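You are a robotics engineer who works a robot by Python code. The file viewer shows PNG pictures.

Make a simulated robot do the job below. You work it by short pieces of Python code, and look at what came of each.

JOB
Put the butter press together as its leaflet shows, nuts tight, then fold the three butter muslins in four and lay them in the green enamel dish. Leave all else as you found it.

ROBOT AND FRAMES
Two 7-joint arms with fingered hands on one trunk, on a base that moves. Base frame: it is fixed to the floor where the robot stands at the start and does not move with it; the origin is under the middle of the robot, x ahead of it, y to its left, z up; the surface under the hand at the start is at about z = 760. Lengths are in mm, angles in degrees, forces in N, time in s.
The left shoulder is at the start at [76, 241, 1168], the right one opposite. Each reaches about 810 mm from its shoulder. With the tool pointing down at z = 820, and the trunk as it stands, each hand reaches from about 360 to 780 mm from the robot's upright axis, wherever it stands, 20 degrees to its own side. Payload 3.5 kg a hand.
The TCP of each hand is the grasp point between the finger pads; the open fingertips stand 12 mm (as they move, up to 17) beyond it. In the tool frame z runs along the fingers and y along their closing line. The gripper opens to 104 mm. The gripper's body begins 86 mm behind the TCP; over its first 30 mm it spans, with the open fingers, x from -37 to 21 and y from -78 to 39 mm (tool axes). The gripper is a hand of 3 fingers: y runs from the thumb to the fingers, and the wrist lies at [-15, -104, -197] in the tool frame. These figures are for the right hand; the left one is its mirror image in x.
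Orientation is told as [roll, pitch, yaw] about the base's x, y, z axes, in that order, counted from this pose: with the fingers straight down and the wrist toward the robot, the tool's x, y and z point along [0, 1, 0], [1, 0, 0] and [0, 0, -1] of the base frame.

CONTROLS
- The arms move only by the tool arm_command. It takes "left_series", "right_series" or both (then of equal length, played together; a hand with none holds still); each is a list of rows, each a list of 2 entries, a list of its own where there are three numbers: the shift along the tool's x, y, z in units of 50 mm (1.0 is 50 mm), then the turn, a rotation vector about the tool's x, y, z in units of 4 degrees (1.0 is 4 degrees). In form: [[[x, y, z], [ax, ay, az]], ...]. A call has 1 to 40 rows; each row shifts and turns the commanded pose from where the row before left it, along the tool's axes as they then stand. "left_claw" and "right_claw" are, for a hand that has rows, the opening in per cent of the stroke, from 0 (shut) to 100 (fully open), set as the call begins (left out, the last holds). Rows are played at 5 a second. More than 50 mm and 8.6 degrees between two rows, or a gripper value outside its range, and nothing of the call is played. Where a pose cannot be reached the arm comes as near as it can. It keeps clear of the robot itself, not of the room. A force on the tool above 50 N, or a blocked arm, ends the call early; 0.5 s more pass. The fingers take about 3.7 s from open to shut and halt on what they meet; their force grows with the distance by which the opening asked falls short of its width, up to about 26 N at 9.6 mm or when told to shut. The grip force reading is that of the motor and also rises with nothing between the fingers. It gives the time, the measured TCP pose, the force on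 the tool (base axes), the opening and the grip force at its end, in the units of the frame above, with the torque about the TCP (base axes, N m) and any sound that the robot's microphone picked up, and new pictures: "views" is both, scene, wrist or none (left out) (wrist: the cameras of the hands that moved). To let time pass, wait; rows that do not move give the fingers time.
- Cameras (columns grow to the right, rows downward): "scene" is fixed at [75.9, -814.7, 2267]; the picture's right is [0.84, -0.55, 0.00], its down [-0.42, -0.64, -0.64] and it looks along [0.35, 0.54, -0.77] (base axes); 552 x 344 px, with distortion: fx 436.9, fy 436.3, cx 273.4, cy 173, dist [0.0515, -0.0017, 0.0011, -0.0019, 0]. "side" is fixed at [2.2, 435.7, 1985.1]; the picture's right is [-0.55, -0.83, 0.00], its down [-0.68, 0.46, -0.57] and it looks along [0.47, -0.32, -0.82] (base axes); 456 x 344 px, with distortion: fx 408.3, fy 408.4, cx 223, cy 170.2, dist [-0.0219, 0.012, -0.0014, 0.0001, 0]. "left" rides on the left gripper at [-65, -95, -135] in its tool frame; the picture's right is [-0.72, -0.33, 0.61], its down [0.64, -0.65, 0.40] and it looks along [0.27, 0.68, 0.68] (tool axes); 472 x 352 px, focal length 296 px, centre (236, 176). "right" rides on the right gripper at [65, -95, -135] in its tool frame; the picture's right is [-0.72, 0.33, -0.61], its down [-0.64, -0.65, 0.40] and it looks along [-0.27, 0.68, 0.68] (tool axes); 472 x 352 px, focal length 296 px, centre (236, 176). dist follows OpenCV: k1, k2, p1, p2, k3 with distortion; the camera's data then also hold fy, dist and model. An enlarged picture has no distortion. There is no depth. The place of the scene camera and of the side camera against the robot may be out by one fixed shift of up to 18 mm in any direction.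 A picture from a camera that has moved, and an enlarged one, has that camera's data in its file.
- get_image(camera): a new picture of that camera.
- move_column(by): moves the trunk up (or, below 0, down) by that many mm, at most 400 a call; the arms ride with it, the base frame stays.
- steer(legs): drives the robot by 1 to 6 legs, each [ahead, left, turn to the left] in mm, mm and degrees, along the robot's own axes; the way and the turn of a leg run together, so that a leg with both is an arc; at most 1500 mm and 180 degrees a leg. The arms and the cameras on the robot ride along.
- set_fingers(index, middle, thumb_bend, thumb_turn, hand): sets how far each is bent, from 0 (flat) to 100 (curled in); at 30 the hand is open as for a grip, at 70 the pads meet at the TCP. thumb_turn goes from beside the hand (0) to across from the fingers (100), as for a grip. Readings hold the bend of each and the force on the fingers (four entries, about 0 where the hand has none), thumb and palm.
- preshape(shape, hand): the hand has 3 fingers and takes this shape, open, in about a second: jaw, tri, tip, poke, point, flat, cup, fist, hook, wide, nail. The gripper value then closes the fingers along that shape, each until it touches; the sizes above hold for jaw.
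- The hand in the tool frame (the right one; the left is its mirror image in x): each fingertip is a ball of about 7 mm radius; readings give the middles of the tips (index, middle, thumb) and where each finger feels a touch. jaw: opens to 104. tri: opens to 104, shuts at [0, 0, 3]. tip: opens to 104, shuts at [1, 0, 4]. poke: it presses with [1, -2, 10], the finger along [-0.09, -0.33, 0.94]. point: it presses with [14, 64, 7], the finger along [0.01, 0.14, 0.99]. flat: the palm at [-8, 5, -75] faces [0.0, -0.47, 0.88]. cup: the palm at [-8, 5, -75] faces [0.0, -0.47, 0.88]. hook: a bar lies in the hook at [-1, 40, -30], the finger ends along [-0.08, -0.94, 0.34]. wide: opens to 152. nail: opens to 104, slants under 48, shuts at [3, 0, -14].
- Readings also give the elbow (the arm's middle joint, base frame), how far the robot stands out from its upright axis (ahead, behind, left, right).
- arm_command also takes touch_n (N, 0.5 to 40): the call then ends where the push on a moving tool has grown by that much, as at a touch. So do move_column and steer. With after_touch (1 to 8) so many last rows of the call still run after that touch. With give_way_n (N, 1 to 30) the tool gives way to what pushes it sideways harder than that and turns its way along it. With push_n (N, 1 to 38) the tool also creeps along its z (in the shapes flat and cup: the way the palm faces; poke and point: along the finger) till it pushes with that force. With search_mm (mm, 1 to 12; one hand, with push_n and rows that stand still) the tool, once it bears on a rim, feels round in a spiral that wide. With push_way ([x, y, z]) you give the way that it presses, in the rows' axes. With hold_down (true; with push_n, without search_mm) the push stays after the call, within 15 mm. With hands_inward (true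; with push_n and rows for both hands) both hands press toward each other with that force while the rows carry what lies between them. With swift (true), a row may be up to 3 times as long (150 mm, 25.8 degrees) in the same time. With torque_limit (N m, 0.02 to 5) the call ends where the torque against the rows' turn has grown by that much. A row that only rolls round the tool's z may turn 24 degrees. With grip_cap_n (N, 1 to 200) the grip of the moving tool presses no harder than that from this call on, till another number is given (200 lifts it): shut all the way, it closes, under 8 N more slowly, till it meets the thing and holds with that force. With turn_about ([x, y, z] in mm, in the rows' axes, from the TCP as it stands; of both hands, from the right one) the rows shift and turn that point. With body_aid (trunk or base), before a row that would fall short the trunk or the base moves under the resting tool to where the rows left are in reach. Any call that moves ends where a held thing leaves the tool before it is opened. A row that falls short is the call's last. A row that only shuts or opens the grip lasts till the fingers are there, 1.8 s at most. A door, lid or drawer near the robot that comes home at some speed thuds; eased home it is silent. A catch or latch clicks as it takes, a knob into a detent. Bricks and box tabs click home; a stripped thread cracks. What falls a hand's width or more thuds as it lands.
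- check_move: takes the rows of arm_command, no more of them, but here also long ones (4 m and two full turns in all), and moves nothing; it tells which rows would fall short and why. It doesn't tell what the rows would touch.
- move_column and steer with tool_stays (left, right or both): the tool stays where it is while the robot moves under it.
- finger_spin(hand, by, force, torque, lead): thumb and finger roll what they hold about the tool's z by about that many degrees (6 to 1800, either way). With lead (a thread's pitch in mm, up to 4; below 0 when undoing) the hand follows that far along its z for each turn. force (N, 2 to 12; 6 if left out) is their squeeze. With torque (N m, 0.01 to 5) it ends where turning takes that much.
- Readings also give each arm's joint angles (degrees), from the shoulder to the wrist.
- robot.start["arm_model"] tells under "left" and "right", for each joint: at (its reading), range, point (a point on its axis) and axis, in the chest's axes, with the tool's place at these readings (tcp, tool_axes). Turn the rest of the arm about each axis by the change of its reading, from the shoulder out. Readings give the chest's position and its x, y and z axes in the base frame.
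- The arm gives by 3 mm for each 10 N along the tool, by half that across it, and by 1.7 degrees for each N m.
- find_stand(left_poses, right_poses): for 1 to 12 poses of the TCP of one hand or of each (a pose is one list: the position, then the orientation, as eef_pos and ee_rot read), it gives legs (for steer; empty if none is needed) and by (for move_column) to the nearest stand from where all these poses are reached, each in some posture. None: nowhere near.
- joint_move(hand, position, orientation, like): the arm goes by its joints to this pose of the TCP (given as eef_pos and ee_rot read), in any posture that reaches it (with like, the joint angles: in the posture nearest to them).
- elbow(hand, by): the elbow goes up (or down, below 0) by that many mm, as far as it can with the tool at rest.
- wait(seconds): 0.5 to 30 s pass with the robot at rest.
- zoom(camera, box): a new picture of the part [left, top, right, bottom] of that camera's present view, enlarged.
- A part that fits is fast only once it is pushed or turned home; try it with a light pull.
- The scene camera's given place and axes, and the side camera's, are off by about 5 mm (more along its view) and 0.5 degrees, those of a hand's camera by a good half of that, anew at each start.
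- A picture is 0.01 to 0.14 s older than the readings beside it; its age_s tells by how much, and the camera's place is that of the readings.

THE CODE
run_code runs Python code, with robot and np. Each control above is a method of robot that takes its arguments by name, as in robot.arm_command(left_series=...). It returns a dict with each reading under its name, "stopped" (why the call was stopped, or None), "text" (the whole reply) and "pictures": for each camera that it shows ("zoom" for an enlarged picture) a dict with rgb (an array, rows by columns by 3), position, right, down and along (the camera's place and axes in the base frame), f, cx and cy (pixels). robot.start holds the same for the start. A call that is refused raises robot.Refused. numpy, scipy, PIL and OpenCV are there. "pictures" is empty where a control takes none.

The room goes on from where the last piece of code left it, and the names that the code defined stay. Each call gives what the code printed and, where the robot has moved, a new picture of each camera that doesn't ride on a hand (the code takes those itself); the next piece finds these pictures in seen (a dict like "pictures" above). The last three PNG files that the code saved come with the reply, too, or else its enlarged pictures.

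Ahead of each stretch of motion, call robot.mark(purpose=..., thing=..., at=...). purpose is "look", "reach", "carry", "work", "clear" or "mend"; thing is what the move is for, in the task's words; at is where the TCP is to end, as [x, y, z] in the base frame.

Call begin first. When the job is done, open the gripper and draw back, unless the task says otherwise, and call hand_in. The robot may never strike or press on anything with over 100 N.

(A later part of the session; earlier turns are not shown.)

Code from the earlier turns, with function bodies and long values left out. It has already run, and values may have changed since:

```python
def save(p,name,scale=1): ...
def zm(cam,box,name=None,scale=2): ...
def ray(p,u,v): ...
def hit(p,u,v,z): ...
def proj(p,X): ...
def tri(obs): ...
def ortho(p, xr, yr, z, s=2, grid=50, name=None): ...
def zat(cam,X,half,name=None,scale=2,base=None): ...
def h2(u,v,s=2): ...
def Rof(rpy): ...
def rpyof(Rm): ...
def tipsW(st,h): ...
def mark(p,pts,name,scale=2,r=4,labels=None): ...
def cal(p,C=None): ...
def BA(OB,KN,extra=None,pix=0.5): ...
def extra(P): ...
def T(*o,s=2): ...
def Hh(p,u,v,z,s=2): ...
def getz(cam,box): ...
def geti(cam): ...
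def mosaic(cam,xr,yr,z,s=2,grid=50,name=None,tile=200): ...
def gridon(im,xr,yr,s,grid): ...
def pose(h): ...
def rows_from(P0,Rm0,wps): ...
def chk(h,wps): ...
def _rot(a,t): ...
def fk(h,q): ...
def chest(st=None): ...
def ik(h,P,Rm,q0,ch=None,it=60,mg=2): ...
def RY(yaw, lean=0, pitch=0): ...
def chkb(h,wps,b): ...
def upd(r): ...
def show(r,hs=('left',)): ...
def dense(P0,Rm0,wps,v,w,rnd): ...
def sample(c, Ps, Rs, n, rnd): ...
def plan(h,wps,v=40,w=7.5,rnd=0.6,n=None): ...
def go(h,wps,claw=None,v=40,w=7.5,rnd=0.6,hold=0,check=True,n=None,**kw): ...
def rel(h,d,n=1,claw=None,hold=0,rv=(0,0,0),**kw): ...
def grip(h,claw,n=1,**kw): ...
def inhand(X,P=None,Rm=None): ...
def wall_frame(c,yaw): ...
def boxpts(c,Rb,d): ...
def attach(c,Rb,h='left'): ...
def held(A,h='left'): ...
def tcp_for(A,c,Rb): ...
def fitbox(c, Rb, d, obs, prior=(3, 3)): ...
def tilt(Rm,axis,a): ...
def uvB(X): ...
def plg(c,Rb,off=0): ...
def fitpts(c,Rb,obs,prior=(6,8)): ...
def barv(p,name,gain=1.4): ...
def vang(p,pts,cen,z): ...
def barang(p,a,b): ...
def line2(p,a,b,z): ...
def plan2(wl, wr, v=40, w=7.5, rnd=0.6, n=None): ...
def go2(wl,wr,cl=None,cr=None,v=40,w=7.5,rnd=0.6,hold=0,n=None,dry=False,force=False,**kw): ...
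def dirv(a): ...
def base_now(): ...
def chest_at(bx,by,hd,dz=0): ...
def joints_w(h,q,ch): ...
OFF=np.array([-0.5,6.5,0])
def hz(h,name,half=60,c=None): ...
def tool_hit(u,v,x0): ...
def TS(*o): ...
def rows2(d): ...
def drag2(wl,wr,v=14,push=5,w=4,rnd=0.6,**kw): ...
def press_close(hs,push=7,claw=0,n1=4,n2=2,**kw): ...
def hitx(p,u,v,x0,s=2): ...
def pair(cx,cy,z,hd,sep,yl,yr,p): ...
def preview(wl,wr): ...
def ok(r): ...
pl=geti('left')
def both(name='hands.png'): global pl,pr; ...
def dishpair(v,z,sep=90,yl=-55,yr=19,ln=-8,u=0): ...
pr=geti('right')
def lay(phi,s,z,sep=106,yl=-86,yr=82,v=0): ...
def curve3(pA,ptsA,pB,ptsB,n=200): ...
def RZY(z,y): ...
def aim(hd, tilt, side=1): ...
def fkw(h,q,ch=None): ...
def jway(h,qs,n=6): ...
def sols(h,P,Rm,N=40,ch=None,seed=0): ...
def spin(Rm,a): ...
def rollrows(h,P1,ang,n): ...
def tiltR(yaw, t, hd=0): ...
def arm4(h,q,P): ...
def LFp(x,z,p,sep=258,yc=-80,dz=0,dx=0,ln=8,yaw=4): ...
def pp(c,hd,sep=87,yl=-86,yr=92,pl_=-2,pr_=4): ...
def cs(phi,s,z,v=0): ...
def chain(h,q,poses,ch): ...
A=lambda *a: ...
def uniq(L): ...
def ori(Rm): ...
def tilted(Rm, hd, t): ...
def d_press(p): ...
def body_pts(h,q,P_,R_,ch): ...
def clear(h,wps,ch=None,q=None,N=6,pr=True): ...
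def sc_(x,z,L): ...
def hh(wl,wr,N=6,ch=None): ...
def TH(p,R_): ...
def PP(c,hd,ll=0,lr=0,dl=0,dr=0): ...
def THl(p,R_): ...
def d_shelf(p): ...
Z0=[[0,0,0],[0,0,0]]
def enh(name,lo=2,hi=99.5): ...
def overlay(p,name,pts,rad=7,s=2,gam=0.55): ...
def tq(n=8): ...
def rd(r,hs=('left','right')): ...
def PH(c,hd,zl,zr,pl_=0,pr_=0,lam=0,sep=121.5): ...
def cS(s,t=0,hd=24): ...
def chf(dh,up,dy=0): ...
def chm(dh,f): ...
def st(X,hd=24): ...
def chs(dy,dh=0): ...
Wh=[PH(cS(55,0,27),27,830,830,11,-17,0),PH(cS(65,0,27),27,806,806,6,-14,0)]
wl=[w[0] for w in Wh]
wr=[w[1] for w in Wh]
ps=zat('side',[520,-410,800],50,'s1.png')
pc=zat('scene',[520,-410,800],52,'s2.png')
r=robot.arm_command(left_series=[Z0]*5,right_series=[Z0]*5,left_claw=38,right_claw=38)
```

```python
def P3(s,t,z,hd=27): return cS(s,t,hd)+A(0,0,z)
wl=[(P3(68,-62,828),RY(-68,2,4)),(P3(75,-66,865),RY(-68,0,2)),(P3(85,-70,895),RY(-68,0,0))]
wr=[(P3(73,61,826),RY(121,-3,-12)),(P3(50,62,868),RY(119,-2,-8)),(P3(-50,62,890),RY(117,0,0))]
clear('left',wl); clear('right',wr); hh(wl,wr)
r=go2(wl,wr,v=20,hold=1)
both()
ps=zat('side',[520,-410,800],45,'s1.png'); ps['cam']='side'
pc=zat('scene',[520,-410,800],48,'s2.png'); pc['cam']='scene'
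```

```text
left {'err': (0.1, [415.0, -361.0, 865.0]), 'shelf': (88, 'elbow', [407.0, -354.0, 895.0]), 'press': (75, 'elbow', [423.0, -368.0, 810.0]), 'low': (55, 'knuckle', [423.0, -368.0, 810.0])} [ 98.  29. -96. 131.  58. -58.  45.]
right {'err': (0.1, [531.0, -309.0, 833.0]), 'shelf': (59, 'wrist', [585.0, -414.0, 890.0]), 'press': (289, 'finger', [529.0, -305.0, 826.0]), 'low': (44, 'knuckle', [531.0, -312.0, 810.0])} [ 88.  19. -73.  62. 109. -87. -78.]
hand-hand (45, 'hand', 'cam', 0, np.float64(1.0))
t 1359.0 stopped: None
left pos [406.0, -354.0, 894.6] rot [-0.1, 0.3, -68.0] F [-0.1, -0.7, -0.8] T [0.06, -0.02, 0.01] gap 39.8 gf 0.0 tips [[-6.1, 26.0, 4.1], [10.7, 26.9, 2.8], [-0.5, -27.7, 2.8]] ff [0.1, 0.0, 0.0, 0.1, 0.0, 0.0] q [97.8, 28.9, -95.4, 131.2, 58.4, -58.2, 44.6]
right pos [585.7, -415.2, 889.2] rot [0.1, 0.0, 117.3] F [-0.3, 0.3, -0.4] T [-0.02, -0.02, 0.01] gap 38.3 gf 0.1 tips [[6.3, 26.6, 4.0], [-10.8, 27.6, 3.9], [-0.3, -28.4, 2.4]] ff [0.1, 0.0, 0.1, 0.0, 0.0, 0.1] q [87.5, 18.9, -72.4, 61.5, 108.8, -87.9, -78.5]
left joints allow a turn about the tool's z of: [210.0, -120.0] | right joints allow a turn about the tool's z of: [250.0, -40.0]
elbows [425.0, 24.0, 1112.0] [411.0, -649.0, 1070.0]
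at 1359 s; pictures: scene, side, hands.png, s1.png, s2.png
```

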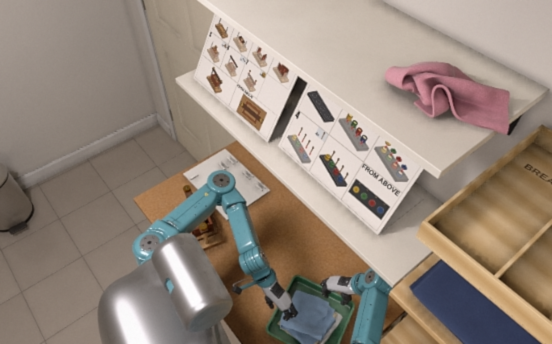

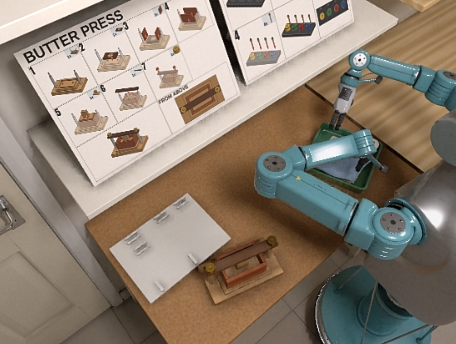

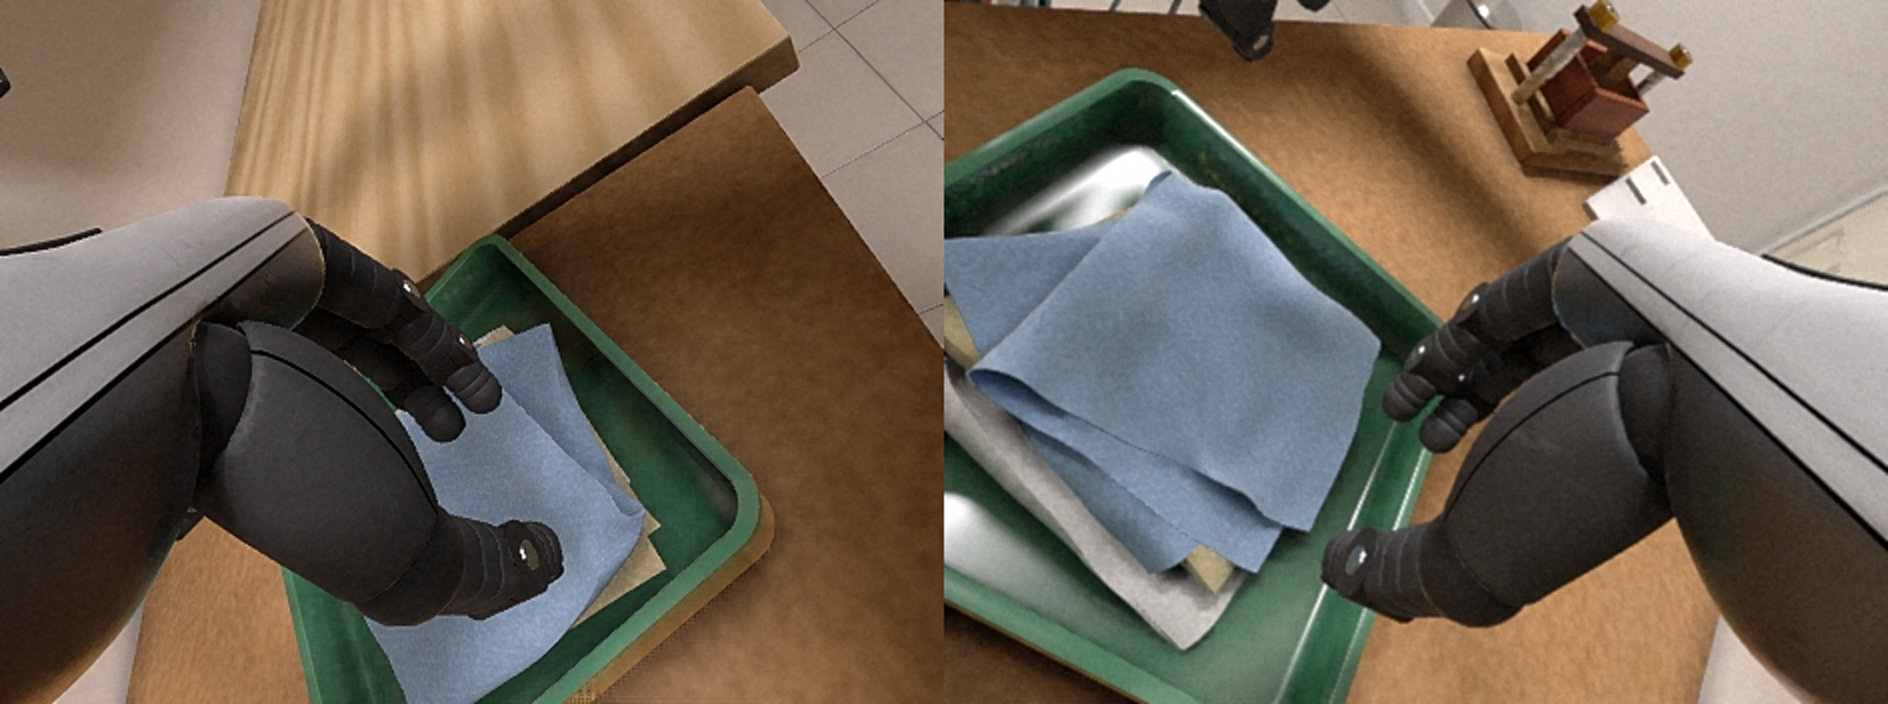

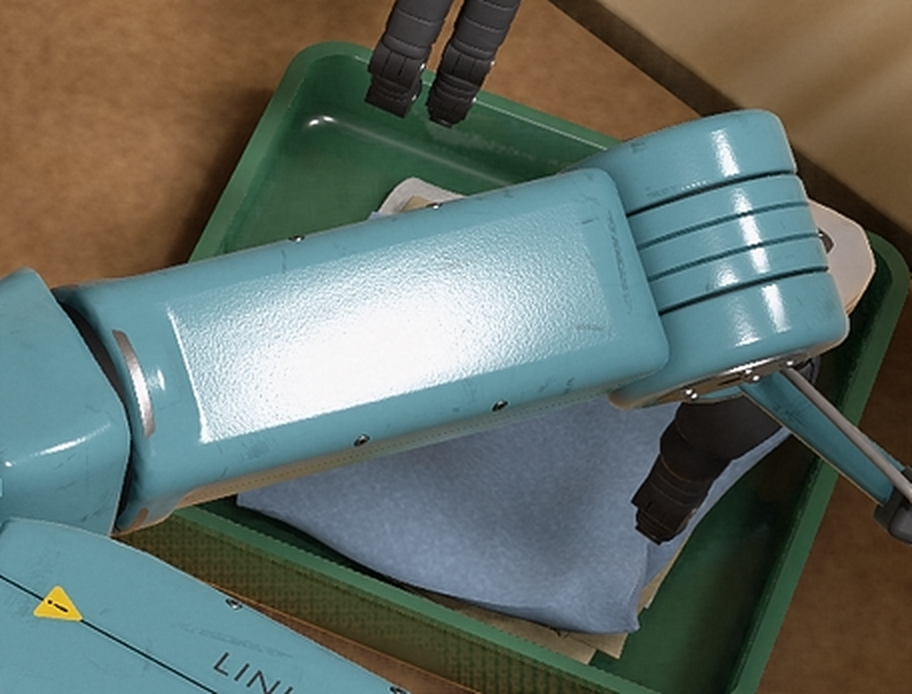

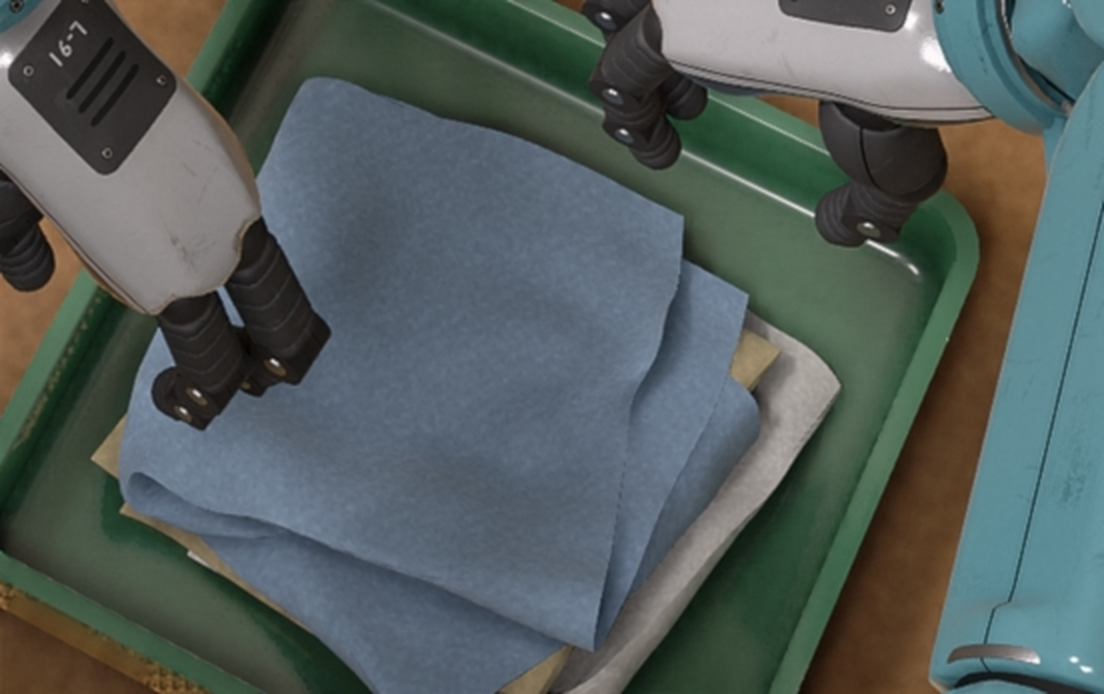

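```python
za=zat('right',[575,-430,785],75,'z1.png'); za['cam']='right'
zb=zat('scene',[575,-430,785],22,'z2.png'); zb['cam']='scene'
for n,o in [('TR',((pc,684,215),(pr,1310-944,532))),('BR',((pc,749,297),(pr,1256-944,573))),('BL?',((pc,758,412),(pr,1157-944,572))),('tubeR',((pc,595,651),(pr,968-944,373))),('noseFar',((pc,312,78),(pr,1381-944,342))),('noseNear',((pc,128,480),(pr,1166-944,170),(pl,644,514))),('tubeL',((pl,550,324),(ps,790,432))),('olive nose far',((pc,781,350),(pr,1215-944,593))),('grey',((pc,842,385),(pr,1184-944,650)))]:
    X=TS(*o); print(n,X,'st',st(X[0],27))
print('tubeL at 790',st(Hh(pl,550,324,790),27),st(Hh(pl,550,324,800),27))
```

```text
TR (array([ 596.6, -389.3,  785.3]), array([2.2, 2.2])) st [-32.7  83.3 785.3]
BR (array([ 598.4, -418.6,  781.4]), array([2.7, 2.7])) st [-59.6  71.6 781.4]
BL? (array([ 578.9, -448. ,  775.1]), array([0.3, 0.3])) st [-77.   40.9 775.1]
tubeR (array([ 489.3, -480.8,  798.4]), array([1.6, 1.6])) st [-65.5 -53.8 798.4]
noseFar (array([ 528.7, -290.4,  783.5]), array([2.5, 2.5])) st [ 86.2  67.7 783.5]
noseNear (array([ 407.2, -363.9,  784.8]), array([1.8, 1.3, 2.1])) st [ 75.9 -73.9 784.8]
tubeL (array([ 434.3, -470.5,  791.6]), array([0.9, 0.9])) st [-31.4 -98.1 791.6]
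olive nose far (array([ 596.6, -436. ,  778.9]), array([2.5, 2.5])) st [-74.3  62.1 778.9]
grey (array([ 610.5, -450.3,  762.1]), array([2.5, 2.5])) st [-93.4  68.  762.1]
tubeL at 790 [-34.  -98.2 790. ] [-24.8 -99.3 800. ]
at 1359 s; pictures: z1.png, z2.png
```

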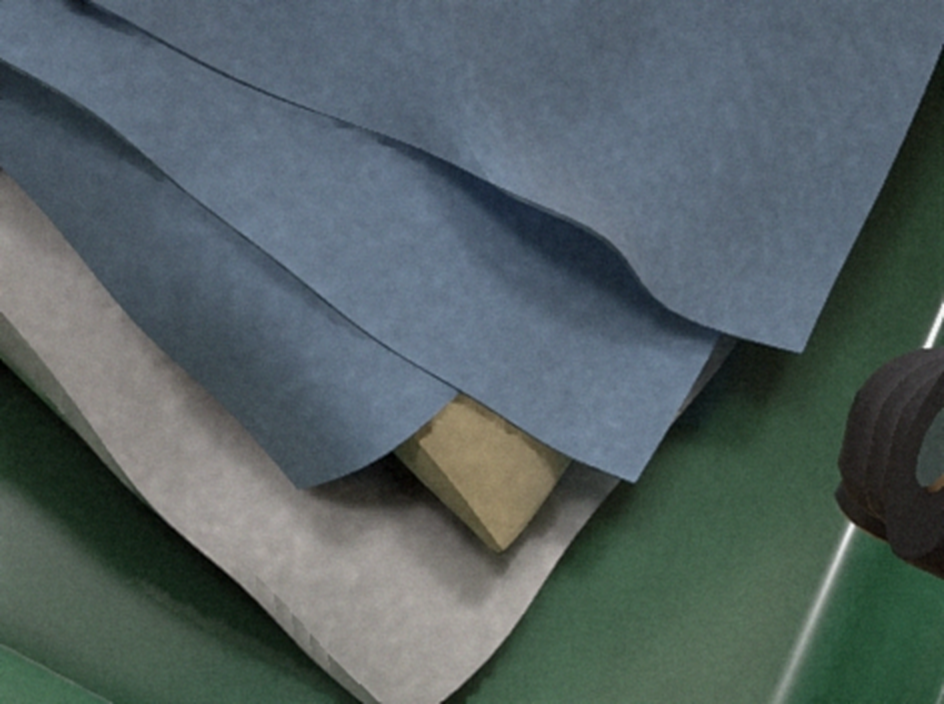

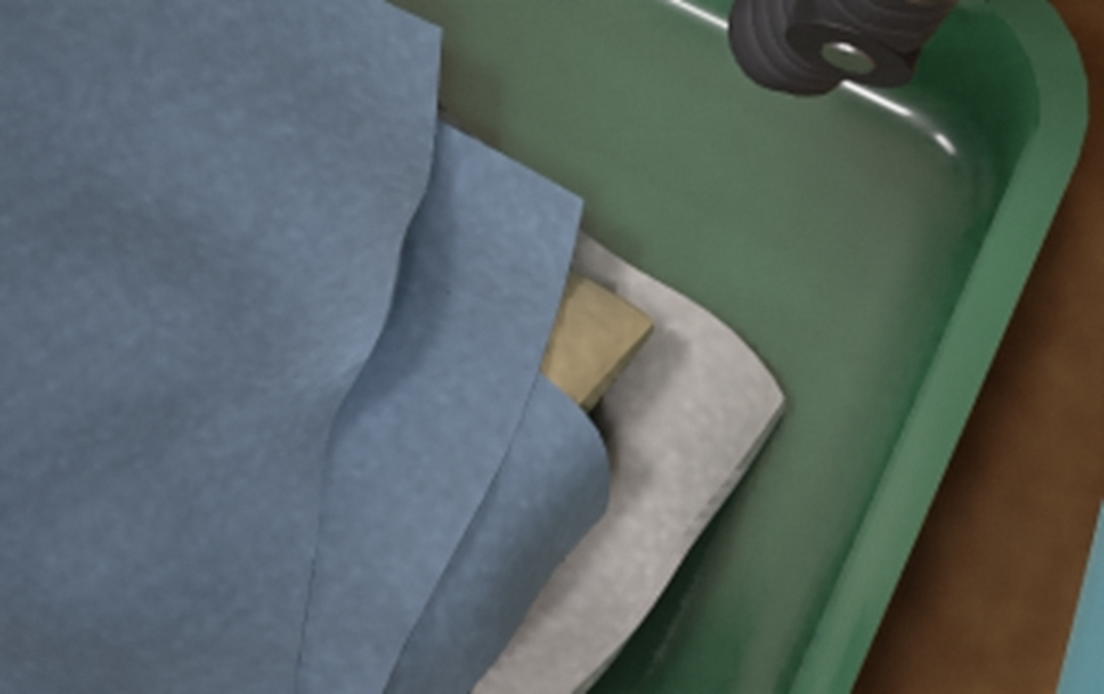

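```python
za=zm('right',[0,130,110,240],'z1.png',2); za['cam']='right'
zb=zat('scene',[482,-470,790],22,'z2.png'); zb['cam']='scene'
zc=zat('left',[460,-470,790],60,'z3.png'); zc['cam']='left'
```

```text
at 1359 s; pictures: z1.png, z2.png, z3.png
```

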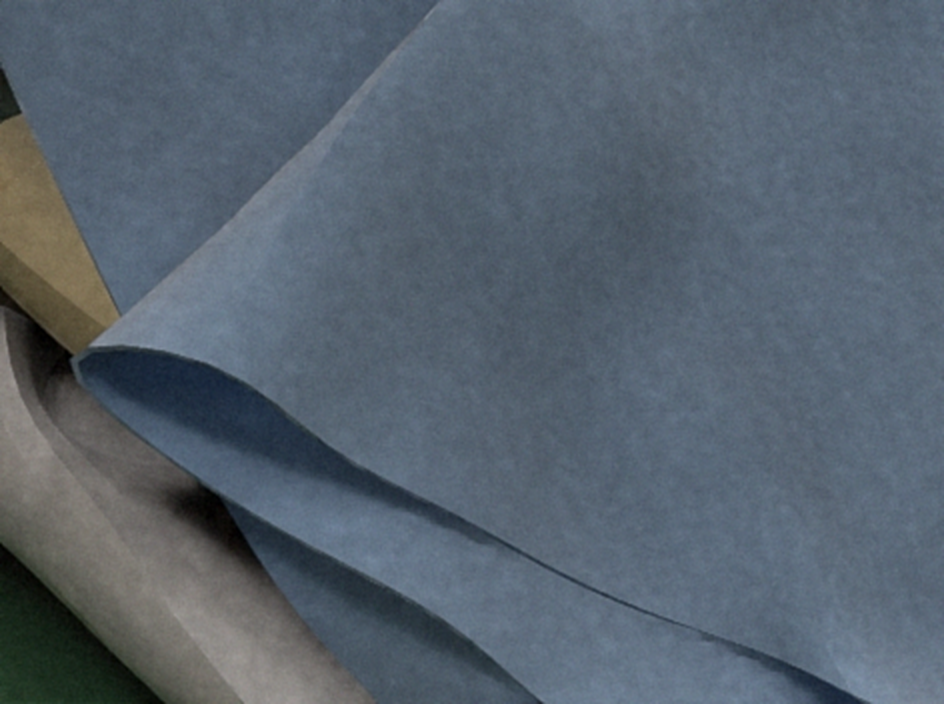

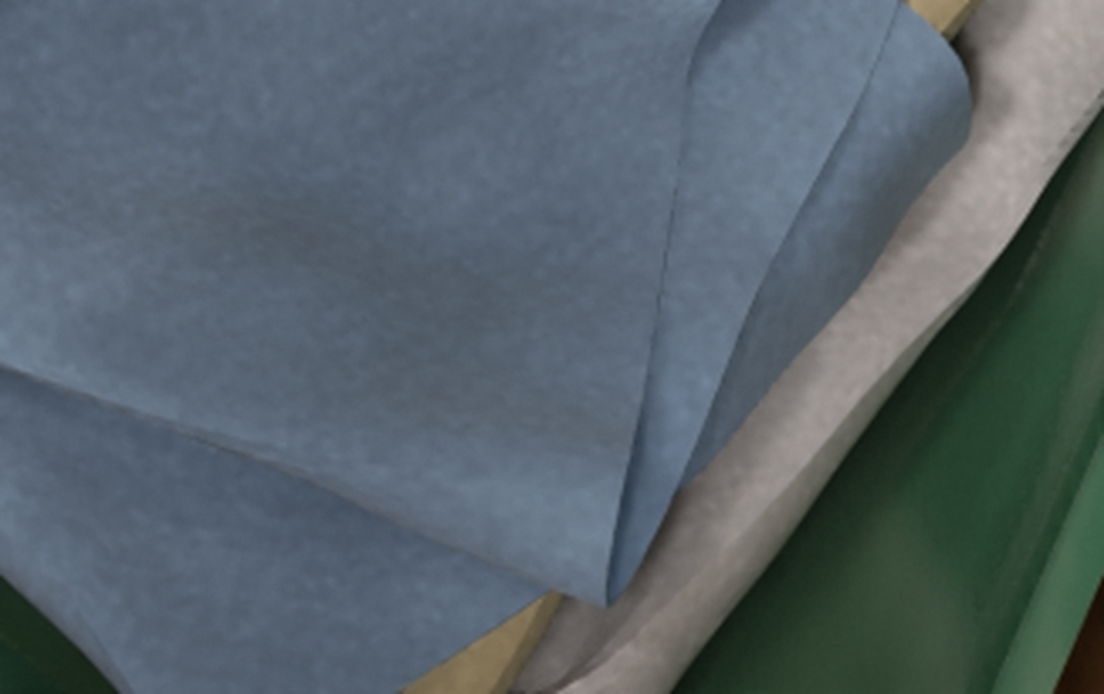

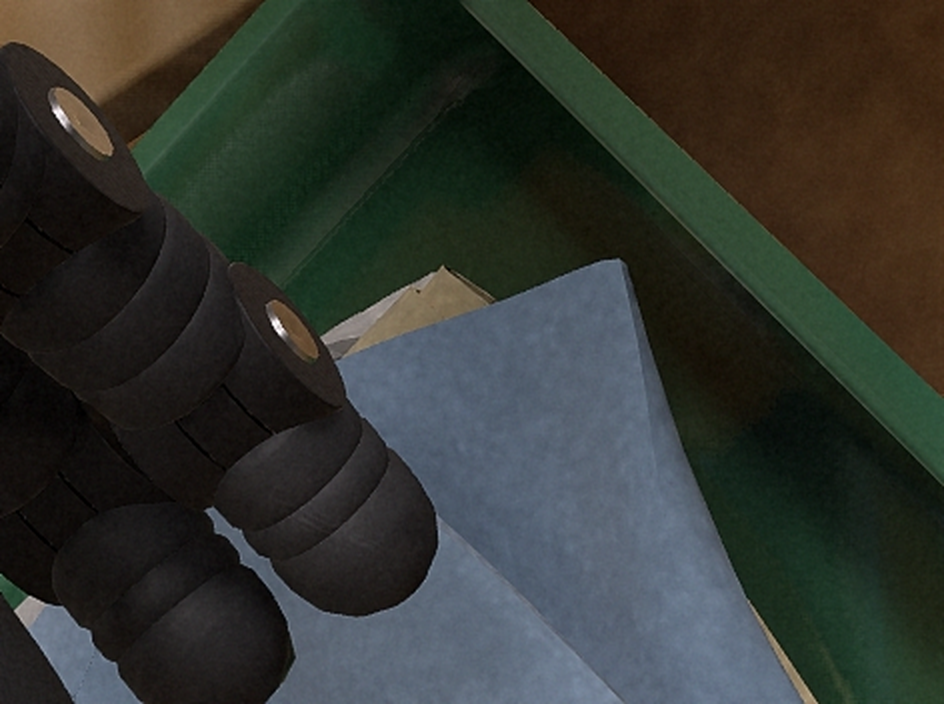

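```python
PR_,RR_=pose('right'); PL_,RL_=pose('left')
tR=[PR_+RR_@np.array(t) for t in [[6.3, 26.6, 4.0], [-10.8, 27.6, 3.9], [-0.3, -28.4, 2.4]]]
tL=[PL_+RL_@np.array(t) for t in [[-6.1, 26.0, 4.1], [10.7, 26.9, 2.8], [-0.5, -27.7, 2.8]]]
q1=zat('scene',PR_,18,'z1.png'); overlay(q1,'z1.png',[t-OFF for t in tR],gam=0.6)
q2=zat('side',PR_,15,'z2.png'); overlay(q2,'z2.png',[t-OFF for t in tR],gam=0.6)
print(OFF)
```

```text
[-0.5  6.5  0. ]
at 1359 s; pictures: z1.png, z2.png
```

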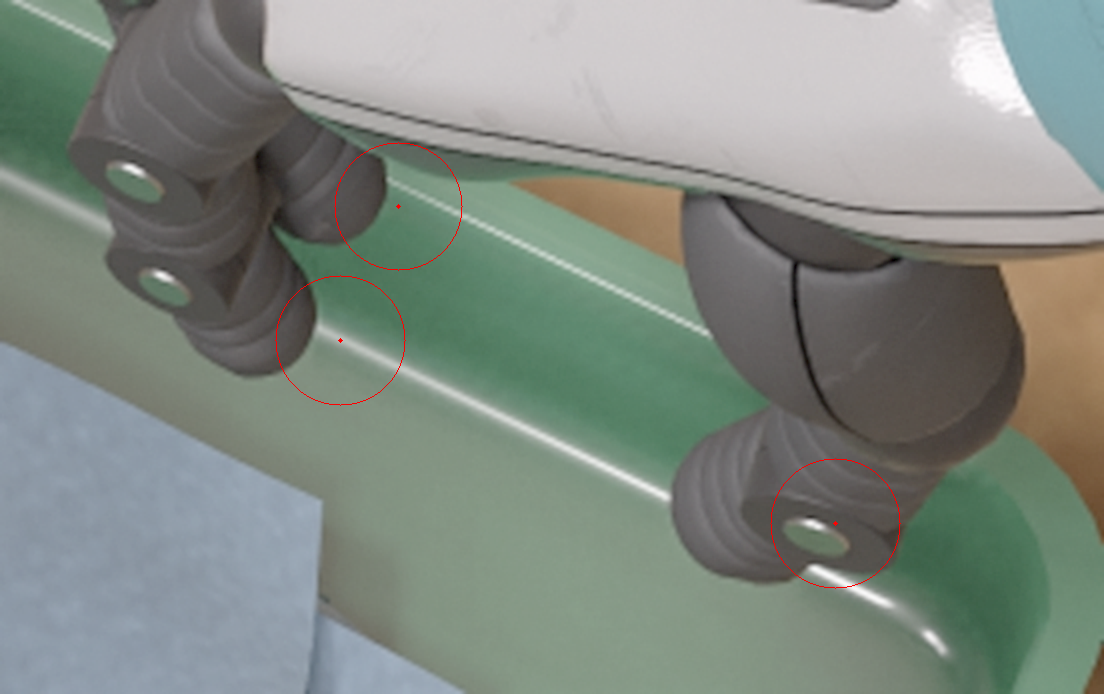

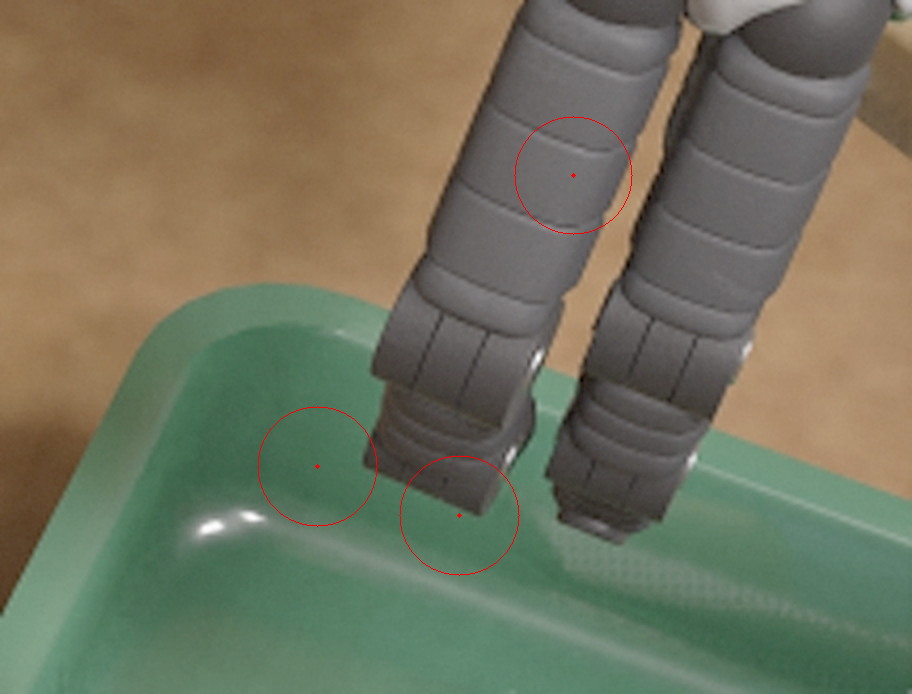

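```python
q1['cam']='scene'
for t,(u,v) in zip(tR,[(250,312),(322,180),(737,503)]): print(t,t-Hh(q1,u,v,t[2]))
for t,(u,v) in zip([tL[2]],[(27,265)]): print('L thumb',t,t-Hh(pc,u,v,t[2]))
# sharp features seen from both sides
print('olive c3 L+scene',TS((pl,666,569),(pc,91,459)),'L+side',TS((pl,666,569),(ps,590,662)),'side+scene',TS((ps,590,662),(pc,91,459)))
print('olive c2 L+scene',TS((pl,662,529),(pc,120,511)),'side+scene',TS((ps,620,657),(pc,120,511)))
```

```text
[ 567.9 -394.5  885.2] [ 1.  10.2  0. ]
[ 582.6 -385.7  885.3] [ 0.1 11.3 -0. ]
[ 599.  -440.3  886.8] [ 2.7 10.   0. ]
L thumb [ 395.1 -328.5  891.9] [-1.   8.9  0. ]
olive c3 L+scene (array([ 408.8, -346. ,  759.9]), array([0.3, 0.3])) L+side (array([ 398.8, -339.1,  794.9]), array([2.1, 2.1])) side+scene (array([ 405.7, -351.2,  777.5]), array([1., 1.]))
olive c2 L+scene (array([ 407.5, -363.4,  758.9]), array([0.2, 0.2])) side+scene (array([ 405. , -366.6,  769.6]), array([0.1, 0.1]))
at 1359 s; pictures: none, as the robot has not moved
```

```python
OFF[:]=[0.7,10.2,0]
za0=za; pr0=pr; pc0=pc; zb0=zb
robot.mark(purpose='reach',thing='blue butter muslin',at=list(P3(-58,-44,800)))
wl=[(P3(120,-75,895),RY(-66,0,0))]; wr=[(P3(-60,-44,838),RY(123,0,0))]
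clear('left',wl); clear('right',wr); hh(wl,wr)
r=go2(wl,wr,cr=36,v=22,hold=1)
both()
za=zat('right',P3(-62,-44,795),75,'z1.png'); za['cam']='right'
zc=zat('left',P3(-55,-60,795),50,'z3.png'); zc['cam']='left'
```

```text
left {'err': (0.1, [396.0, -340.0, 895.0]), 'shelf': (90, 'elbow', [403.0, -349.0, 895.0]), 'press': (140, 'elbow', [386.0, -325.0, 895.0]), 'low': (138, 'knuckle', [389.0, -330.0, 895.0])} [ 97.  34. -96. 139.  55. -61.  49.]
right {'err': (0.0, [496.0, -471.0, 838.0]), 'shelf': (68, 'wrist', [571.0, -425.0, 881.0]), 'press': (430, 'finger', [571.0, -425.0, 881.0]), 'low': (81, 'knuckle', [496.0, -471.0, 838.0])} [ 78.  38. -73.  90. 108. -83. -77.]
hand-hand (73, 'finger', 'knuckle', 0, np.float64(0.83))
t 1360.8 stopped: None
left pos [387.0, -324.9, 894.9] rot [-0.1, 0.0, -66.2] F [-0.4, -0.4, -0.1] T [0.08, -0.08, 0.03] gap 39.8 gf 0.1 tips [[-6.1, 26.0, 4.1], [10.7, 26.9, 2.8], [-0.5, -27.7, 2.8]] ff [0.0, 0.0, 0.1, 0.0, 0.1, 0.1] q [96.9, 34.5, -95.6, 138.8, 55.1, -60.4, 48.3]
right pos [495.2, -470.0, 837.5] rot [-0.3, -0.3, 122.8] F [0.4, 0.6, 0.1] T [-0.07, 0.05, 0.07] gap 37.1 gf 0.0 tips [[6.3, 26.2, 3.9], [-11.3, 26.3, 4.4], [-0.3, -27.0, 2.6]] ff [0.1, 0.0, 0.0, 0.0, 0.0, 0.1] q [77.8, 37.8, -74.1, 90.4, 108.0, -81.7, -77.4]
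left joints allow a turn about the tool's z of: [220.0, -10.0] | right joints allow a turn about the tool's z of: [210.0, -120.0]
elbows [412.0, 51.0, 1109.0] [357.0, -739.0, 1037.0]
at 1361 s; pictures: scene, side, hands.png, z1.png, z3.png
```

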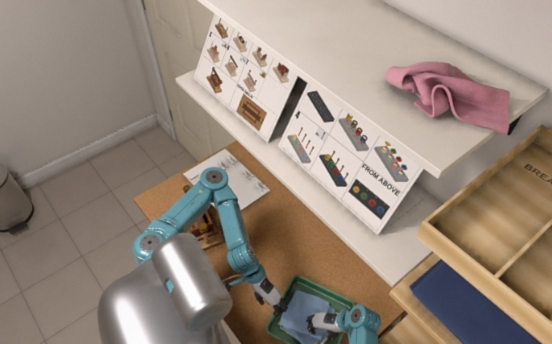

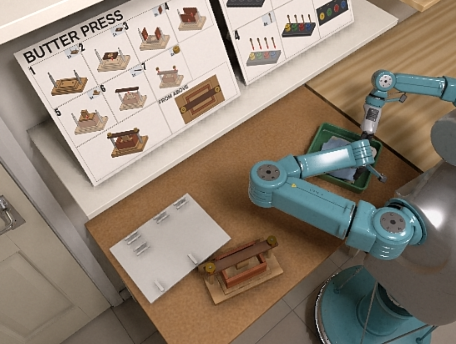

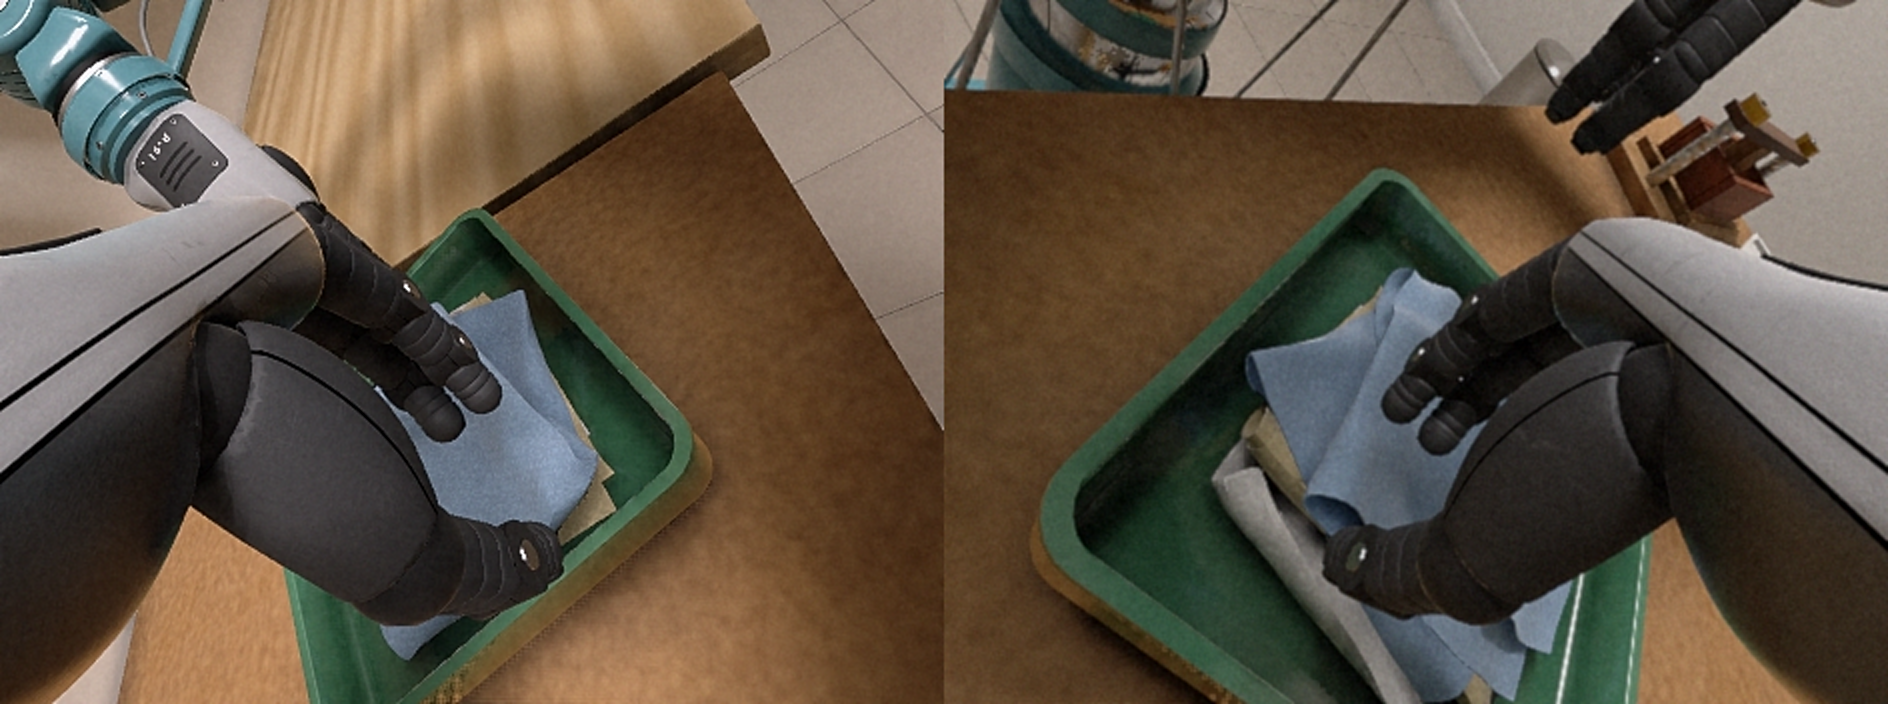

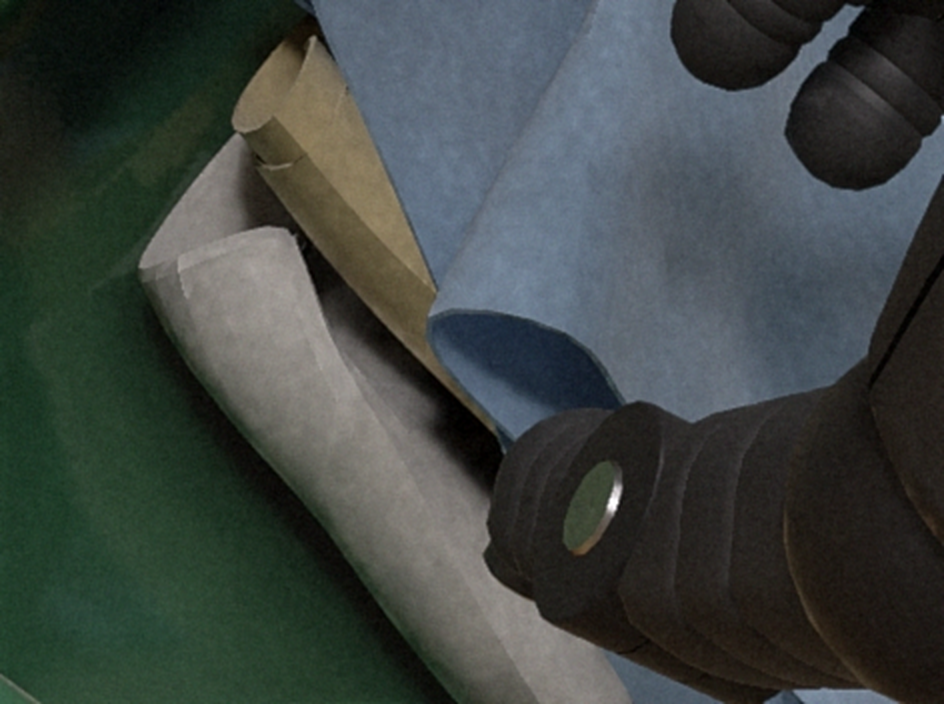

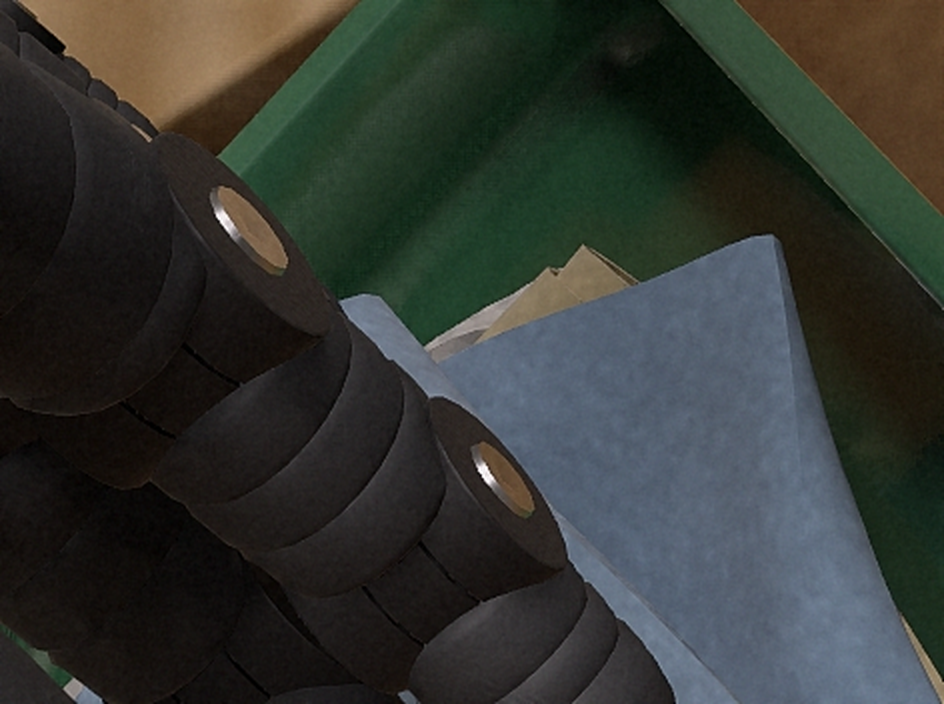

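```python
def S(*o,n=''):
    X=TS(*o); print(n,'st',st(X[0],27),'res',X[1]); return X[0]
S((za,432,318),(za0,75,356),n='mouth outer top')
S((za,430,340),(za0,78,380),n='mouth outer bottom')
S((za,440,313),(za0,88,348),(zc,375,296),n='mouth top w/ left')
import io,contextlib
def C3(pA,pa,pB,pb):
    f=io.StringIO()
    with contextlib.redirect_stdout(f): curve3(pA,pa,pB,pb)
    import re
    for ln in f.getvalue().splitlines():
        m=re.findall(r'\[([^\]]*)\]',ln); X=np.array([float(x) for x in m[-1].split()]); print(ln.split('->')[0],'st',st(X,27),ln.split()[-1])
print('T lip'); C3(za,[(470,310),(520,317),(570,338),(600,368),(620,400)],za0,[(75,356),(90,347),(150,348),(215,366),(280,406),(340,452),(420,500),(520,552),(620,603)])
print('B lip'); C3(za,[(445,368),(475,400),(505,435)],za0,[(78,380),(120,422),(215,492),(300,545),(400,595)])
print('olive nose crest'); S((za,232,125),(zc,583,245),n='olive near nose corner')
S((pr,1250-944,355),(zc,770,237),n='tubeL end')
S((pr,1548-944,654),(pr0,1310-944,532),n='TR'); S((pr,1511-944,699),(pr0,1256-944,573),n='BR')
S((pr,1408-944,270),(pr0,1166-944,170),n='near nose')
S((za,140,270),(pr0,0,0),n='dummy') if False else None
print('grey at z780',st(Hh(za,140,270,780),27),st(Hh(za,290,232,785),27),st(Hh(za,450,520,782),27))
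```

```text
mouth outer top st [-66.  -52.  805.3] res [0.2 0.2]
mouth outer bottom st [-67.1 -50.4 803.8] res [0.2 0.2]
mouth top w/ left st [-64.5 -52.4 804.2] res [1.  0.4 1.4]
T lip
(470, 310)  st [-62.2 -49.2 805.4] 0.0
(520, 317)  st [-57.7 -43.3 803. ] 0.3
(570, 338)  st [-62.3 -41.3 814.1] 0.2
(600, 368)  st [-61.5 -36.4 812.9] 0.0
(620, 400)  st [-59.5 -30.6 807.8] 0.0
B lip
(445, 368)  st [-67.6 -47.1 802.8] 0.0
(475, 400)  st [-68.3 -42.8 803.5] 0.0
(505, 435)  st [-67.8 -37.1 801.3] 0.0
olive nose crest
olive near nose corner st [-57.1 -78.3 791.5] res [0.6 0.6]
tubeL end st [-32. -97. 793.] res [0.9 0.9]
TR st [-29.1  87.4 780. ] res [0.3 0.3]
BR st [-56.8  74.7 779.3] res [0.7 0.7]
near nose st [ 71.6 -71.4 790.8] res [0.1 0.1]
grey at z780 [-70.5 -74.8 780. ] [-58.3 -65.5 785. ] [-69.5 -30.6 782. ]
at 1361 s; pictures: none, as the robot has not moved
```

```python
RS=RY(123,0,25)
wr=[(P3(-63,-41,828),RY(123,0,14)),(P3(-61.5,-39.5,816),RS)]
clear('right',wr+[(P3(-47,-41,811),RS),(P3(-44,-55,822),RY(116,0,22)),(P3(-35,-82,818),RY(104,0,20))])
r=go('right',wr,claw=30,v=10,hold=1)
P_,R_=pose('right'); print([st(P_+R_@np.array(t),27) for t in r['right_fingertips']])
both()
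za=zat('right',P3(-62,-42,805),60,'z1.png'); za['cam']='right'
```

```text
right {'err': (0.1, [478.0, -462.0, 822.0]), 'shelf': (119, 'wrist', [496.0, -470.0, 836.0]), 'press': (446, 'finger', [460.0, -465.0, 819.0]), 'low': (59, 'knuckle', [492.0, -458.0, 811.0])} [ 61.  51. -67. 100. 120. -63. -78.]
t 1362.5 stopped: None
right pos [500.0, -470.8, 816.3] rot [0.4, -24.8, 122.7] F [0.7, 0.0, -0.2] T [0.02, 0.07, 0.08] gap 32.9 gf 0.0 tips [[5.6, 22.0, 4.1], [-10.9, 23.1, 4.7], [0.0, -24.5, 3.6]] ff [0.1, 0.0, 0.1, 0.1, 0.0, 0.0] q [69.0, 32.4, -67.1, 65.7, 125.3, -91.6, -98.5]
right joints allow a turn about the tool's z of: [240.0, -80.0]
[array([-40.5, -47.5, 821.8]), array([-37.5, -31.2, 821.7]), array([-82.1, -37.7, 802.8])]
at 1362 s; pictures: scene, side, hands.png, z1.png
```

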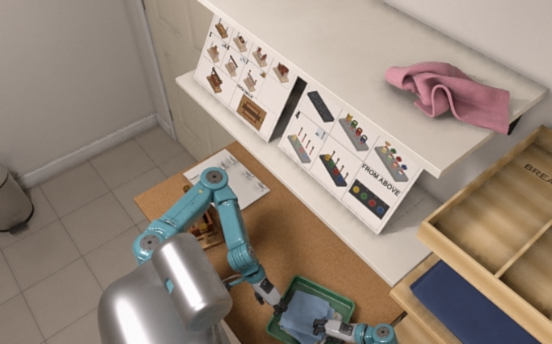

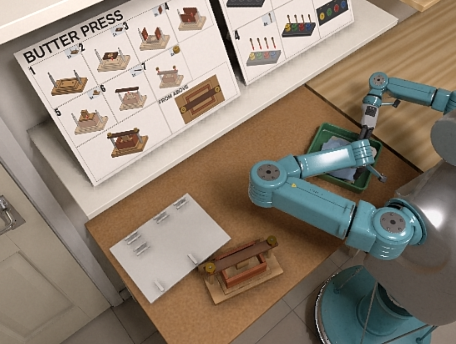

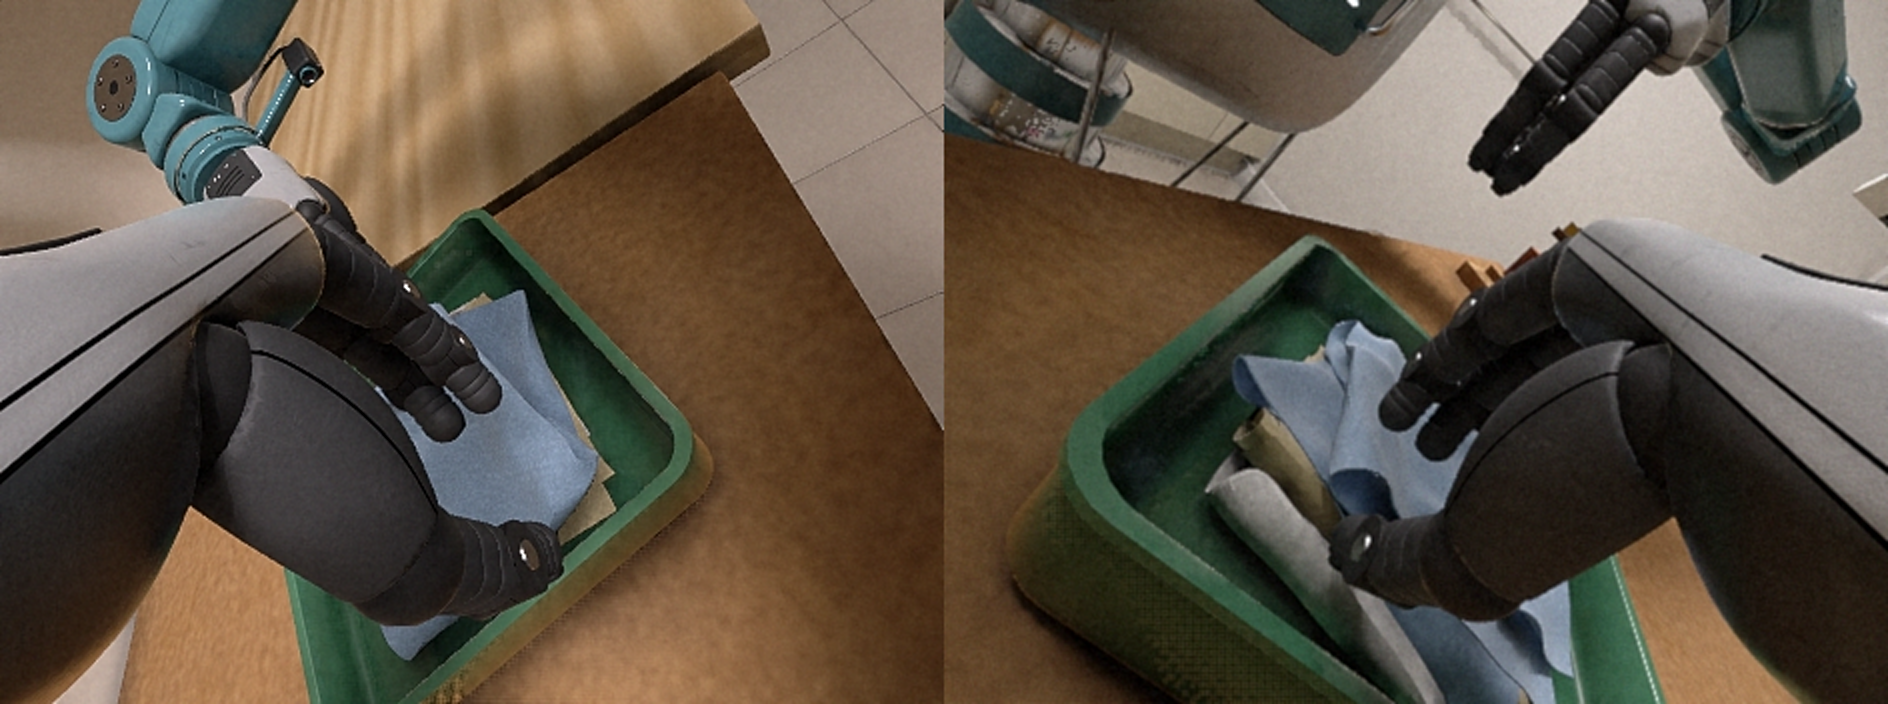

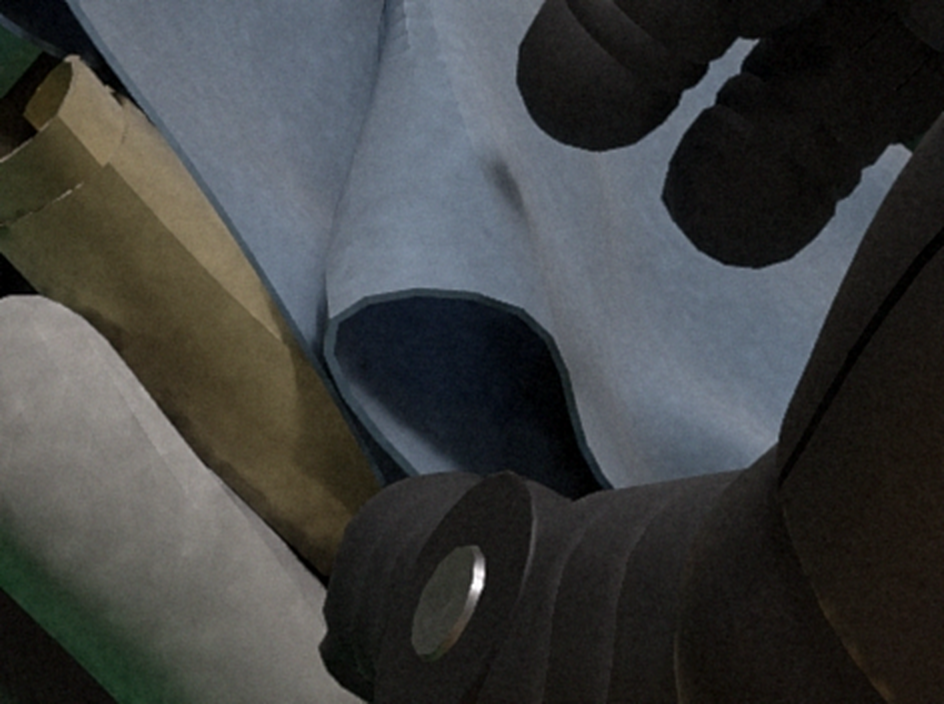

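```python
r=go('right',[(P3(-54,-41.5,818),RS),(P3(-45,-42.5,817),RS)],v=6)
r=go('right',[(P3(-46.5,-42.5,812.5),RS)],claw=0,v=1.2,hold=4)
P_,R_=pose('right'); print([st(P_+R_@np.array(t),27) for t in r['right_fingertips']])
both()
za=zat('right',P3(-52,-42,805),60,'z1.png'); za['cam']='right'
```

```text
t 1363.9 stopped: None
right pos [490.7, -457.9, 816.9] rot [-0.1, -24.9, 122.9] F [0.5, 0.4, -0.9] T [0.06, 0.09, 0.09] gap 32.9 gf 0.0 tips [[5.6, 22.0, 4.1], [-10.9, 23.1, 4.7], [0.0, -24.5, 3.6]] ff [0.0, 0.1, 0.0, 0.0, 0.0, 0.0] q [68.8, 33.4, -68.7, 70.1, 126.2, -88.2, -97.0]
right joints allow a turn about the tool's z of: [80.0, -90.0]
t 1368.0 stopped: None
right pos [490.1, -458.8, 812.5] rot [-0.2, -25.0, 123.4] F [0.6, 0.2, -0.4] T [0.02, 0.07, 0.11] gap 0.0 gf 11.8 tips [[4.8, 3.3, 3.9], [-10.5, 0.1, 4.7], [-0.2, -9.2, 2.7]] ff [0.1, 0.0, 0.0, 0.0, 0.1, 0.0] q [68.5, 33.0, -68.8, 69.2, 126.0, -88.7, -97.9]
left_mean force: [-0.22, -0.44, 0.05] | right_mean force: [0.8, 0.17, -0.34] | right joints allow a turn about the tool's z of: [80.0, -90.0]
[array([-42.2, -48.4, 810.3]), array([-43.1, -32.9, 808.3]), array([-53.4, -42.1, 806.2])]
at 1368 s; pictures: scene, side, hands.png, z1.png
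```

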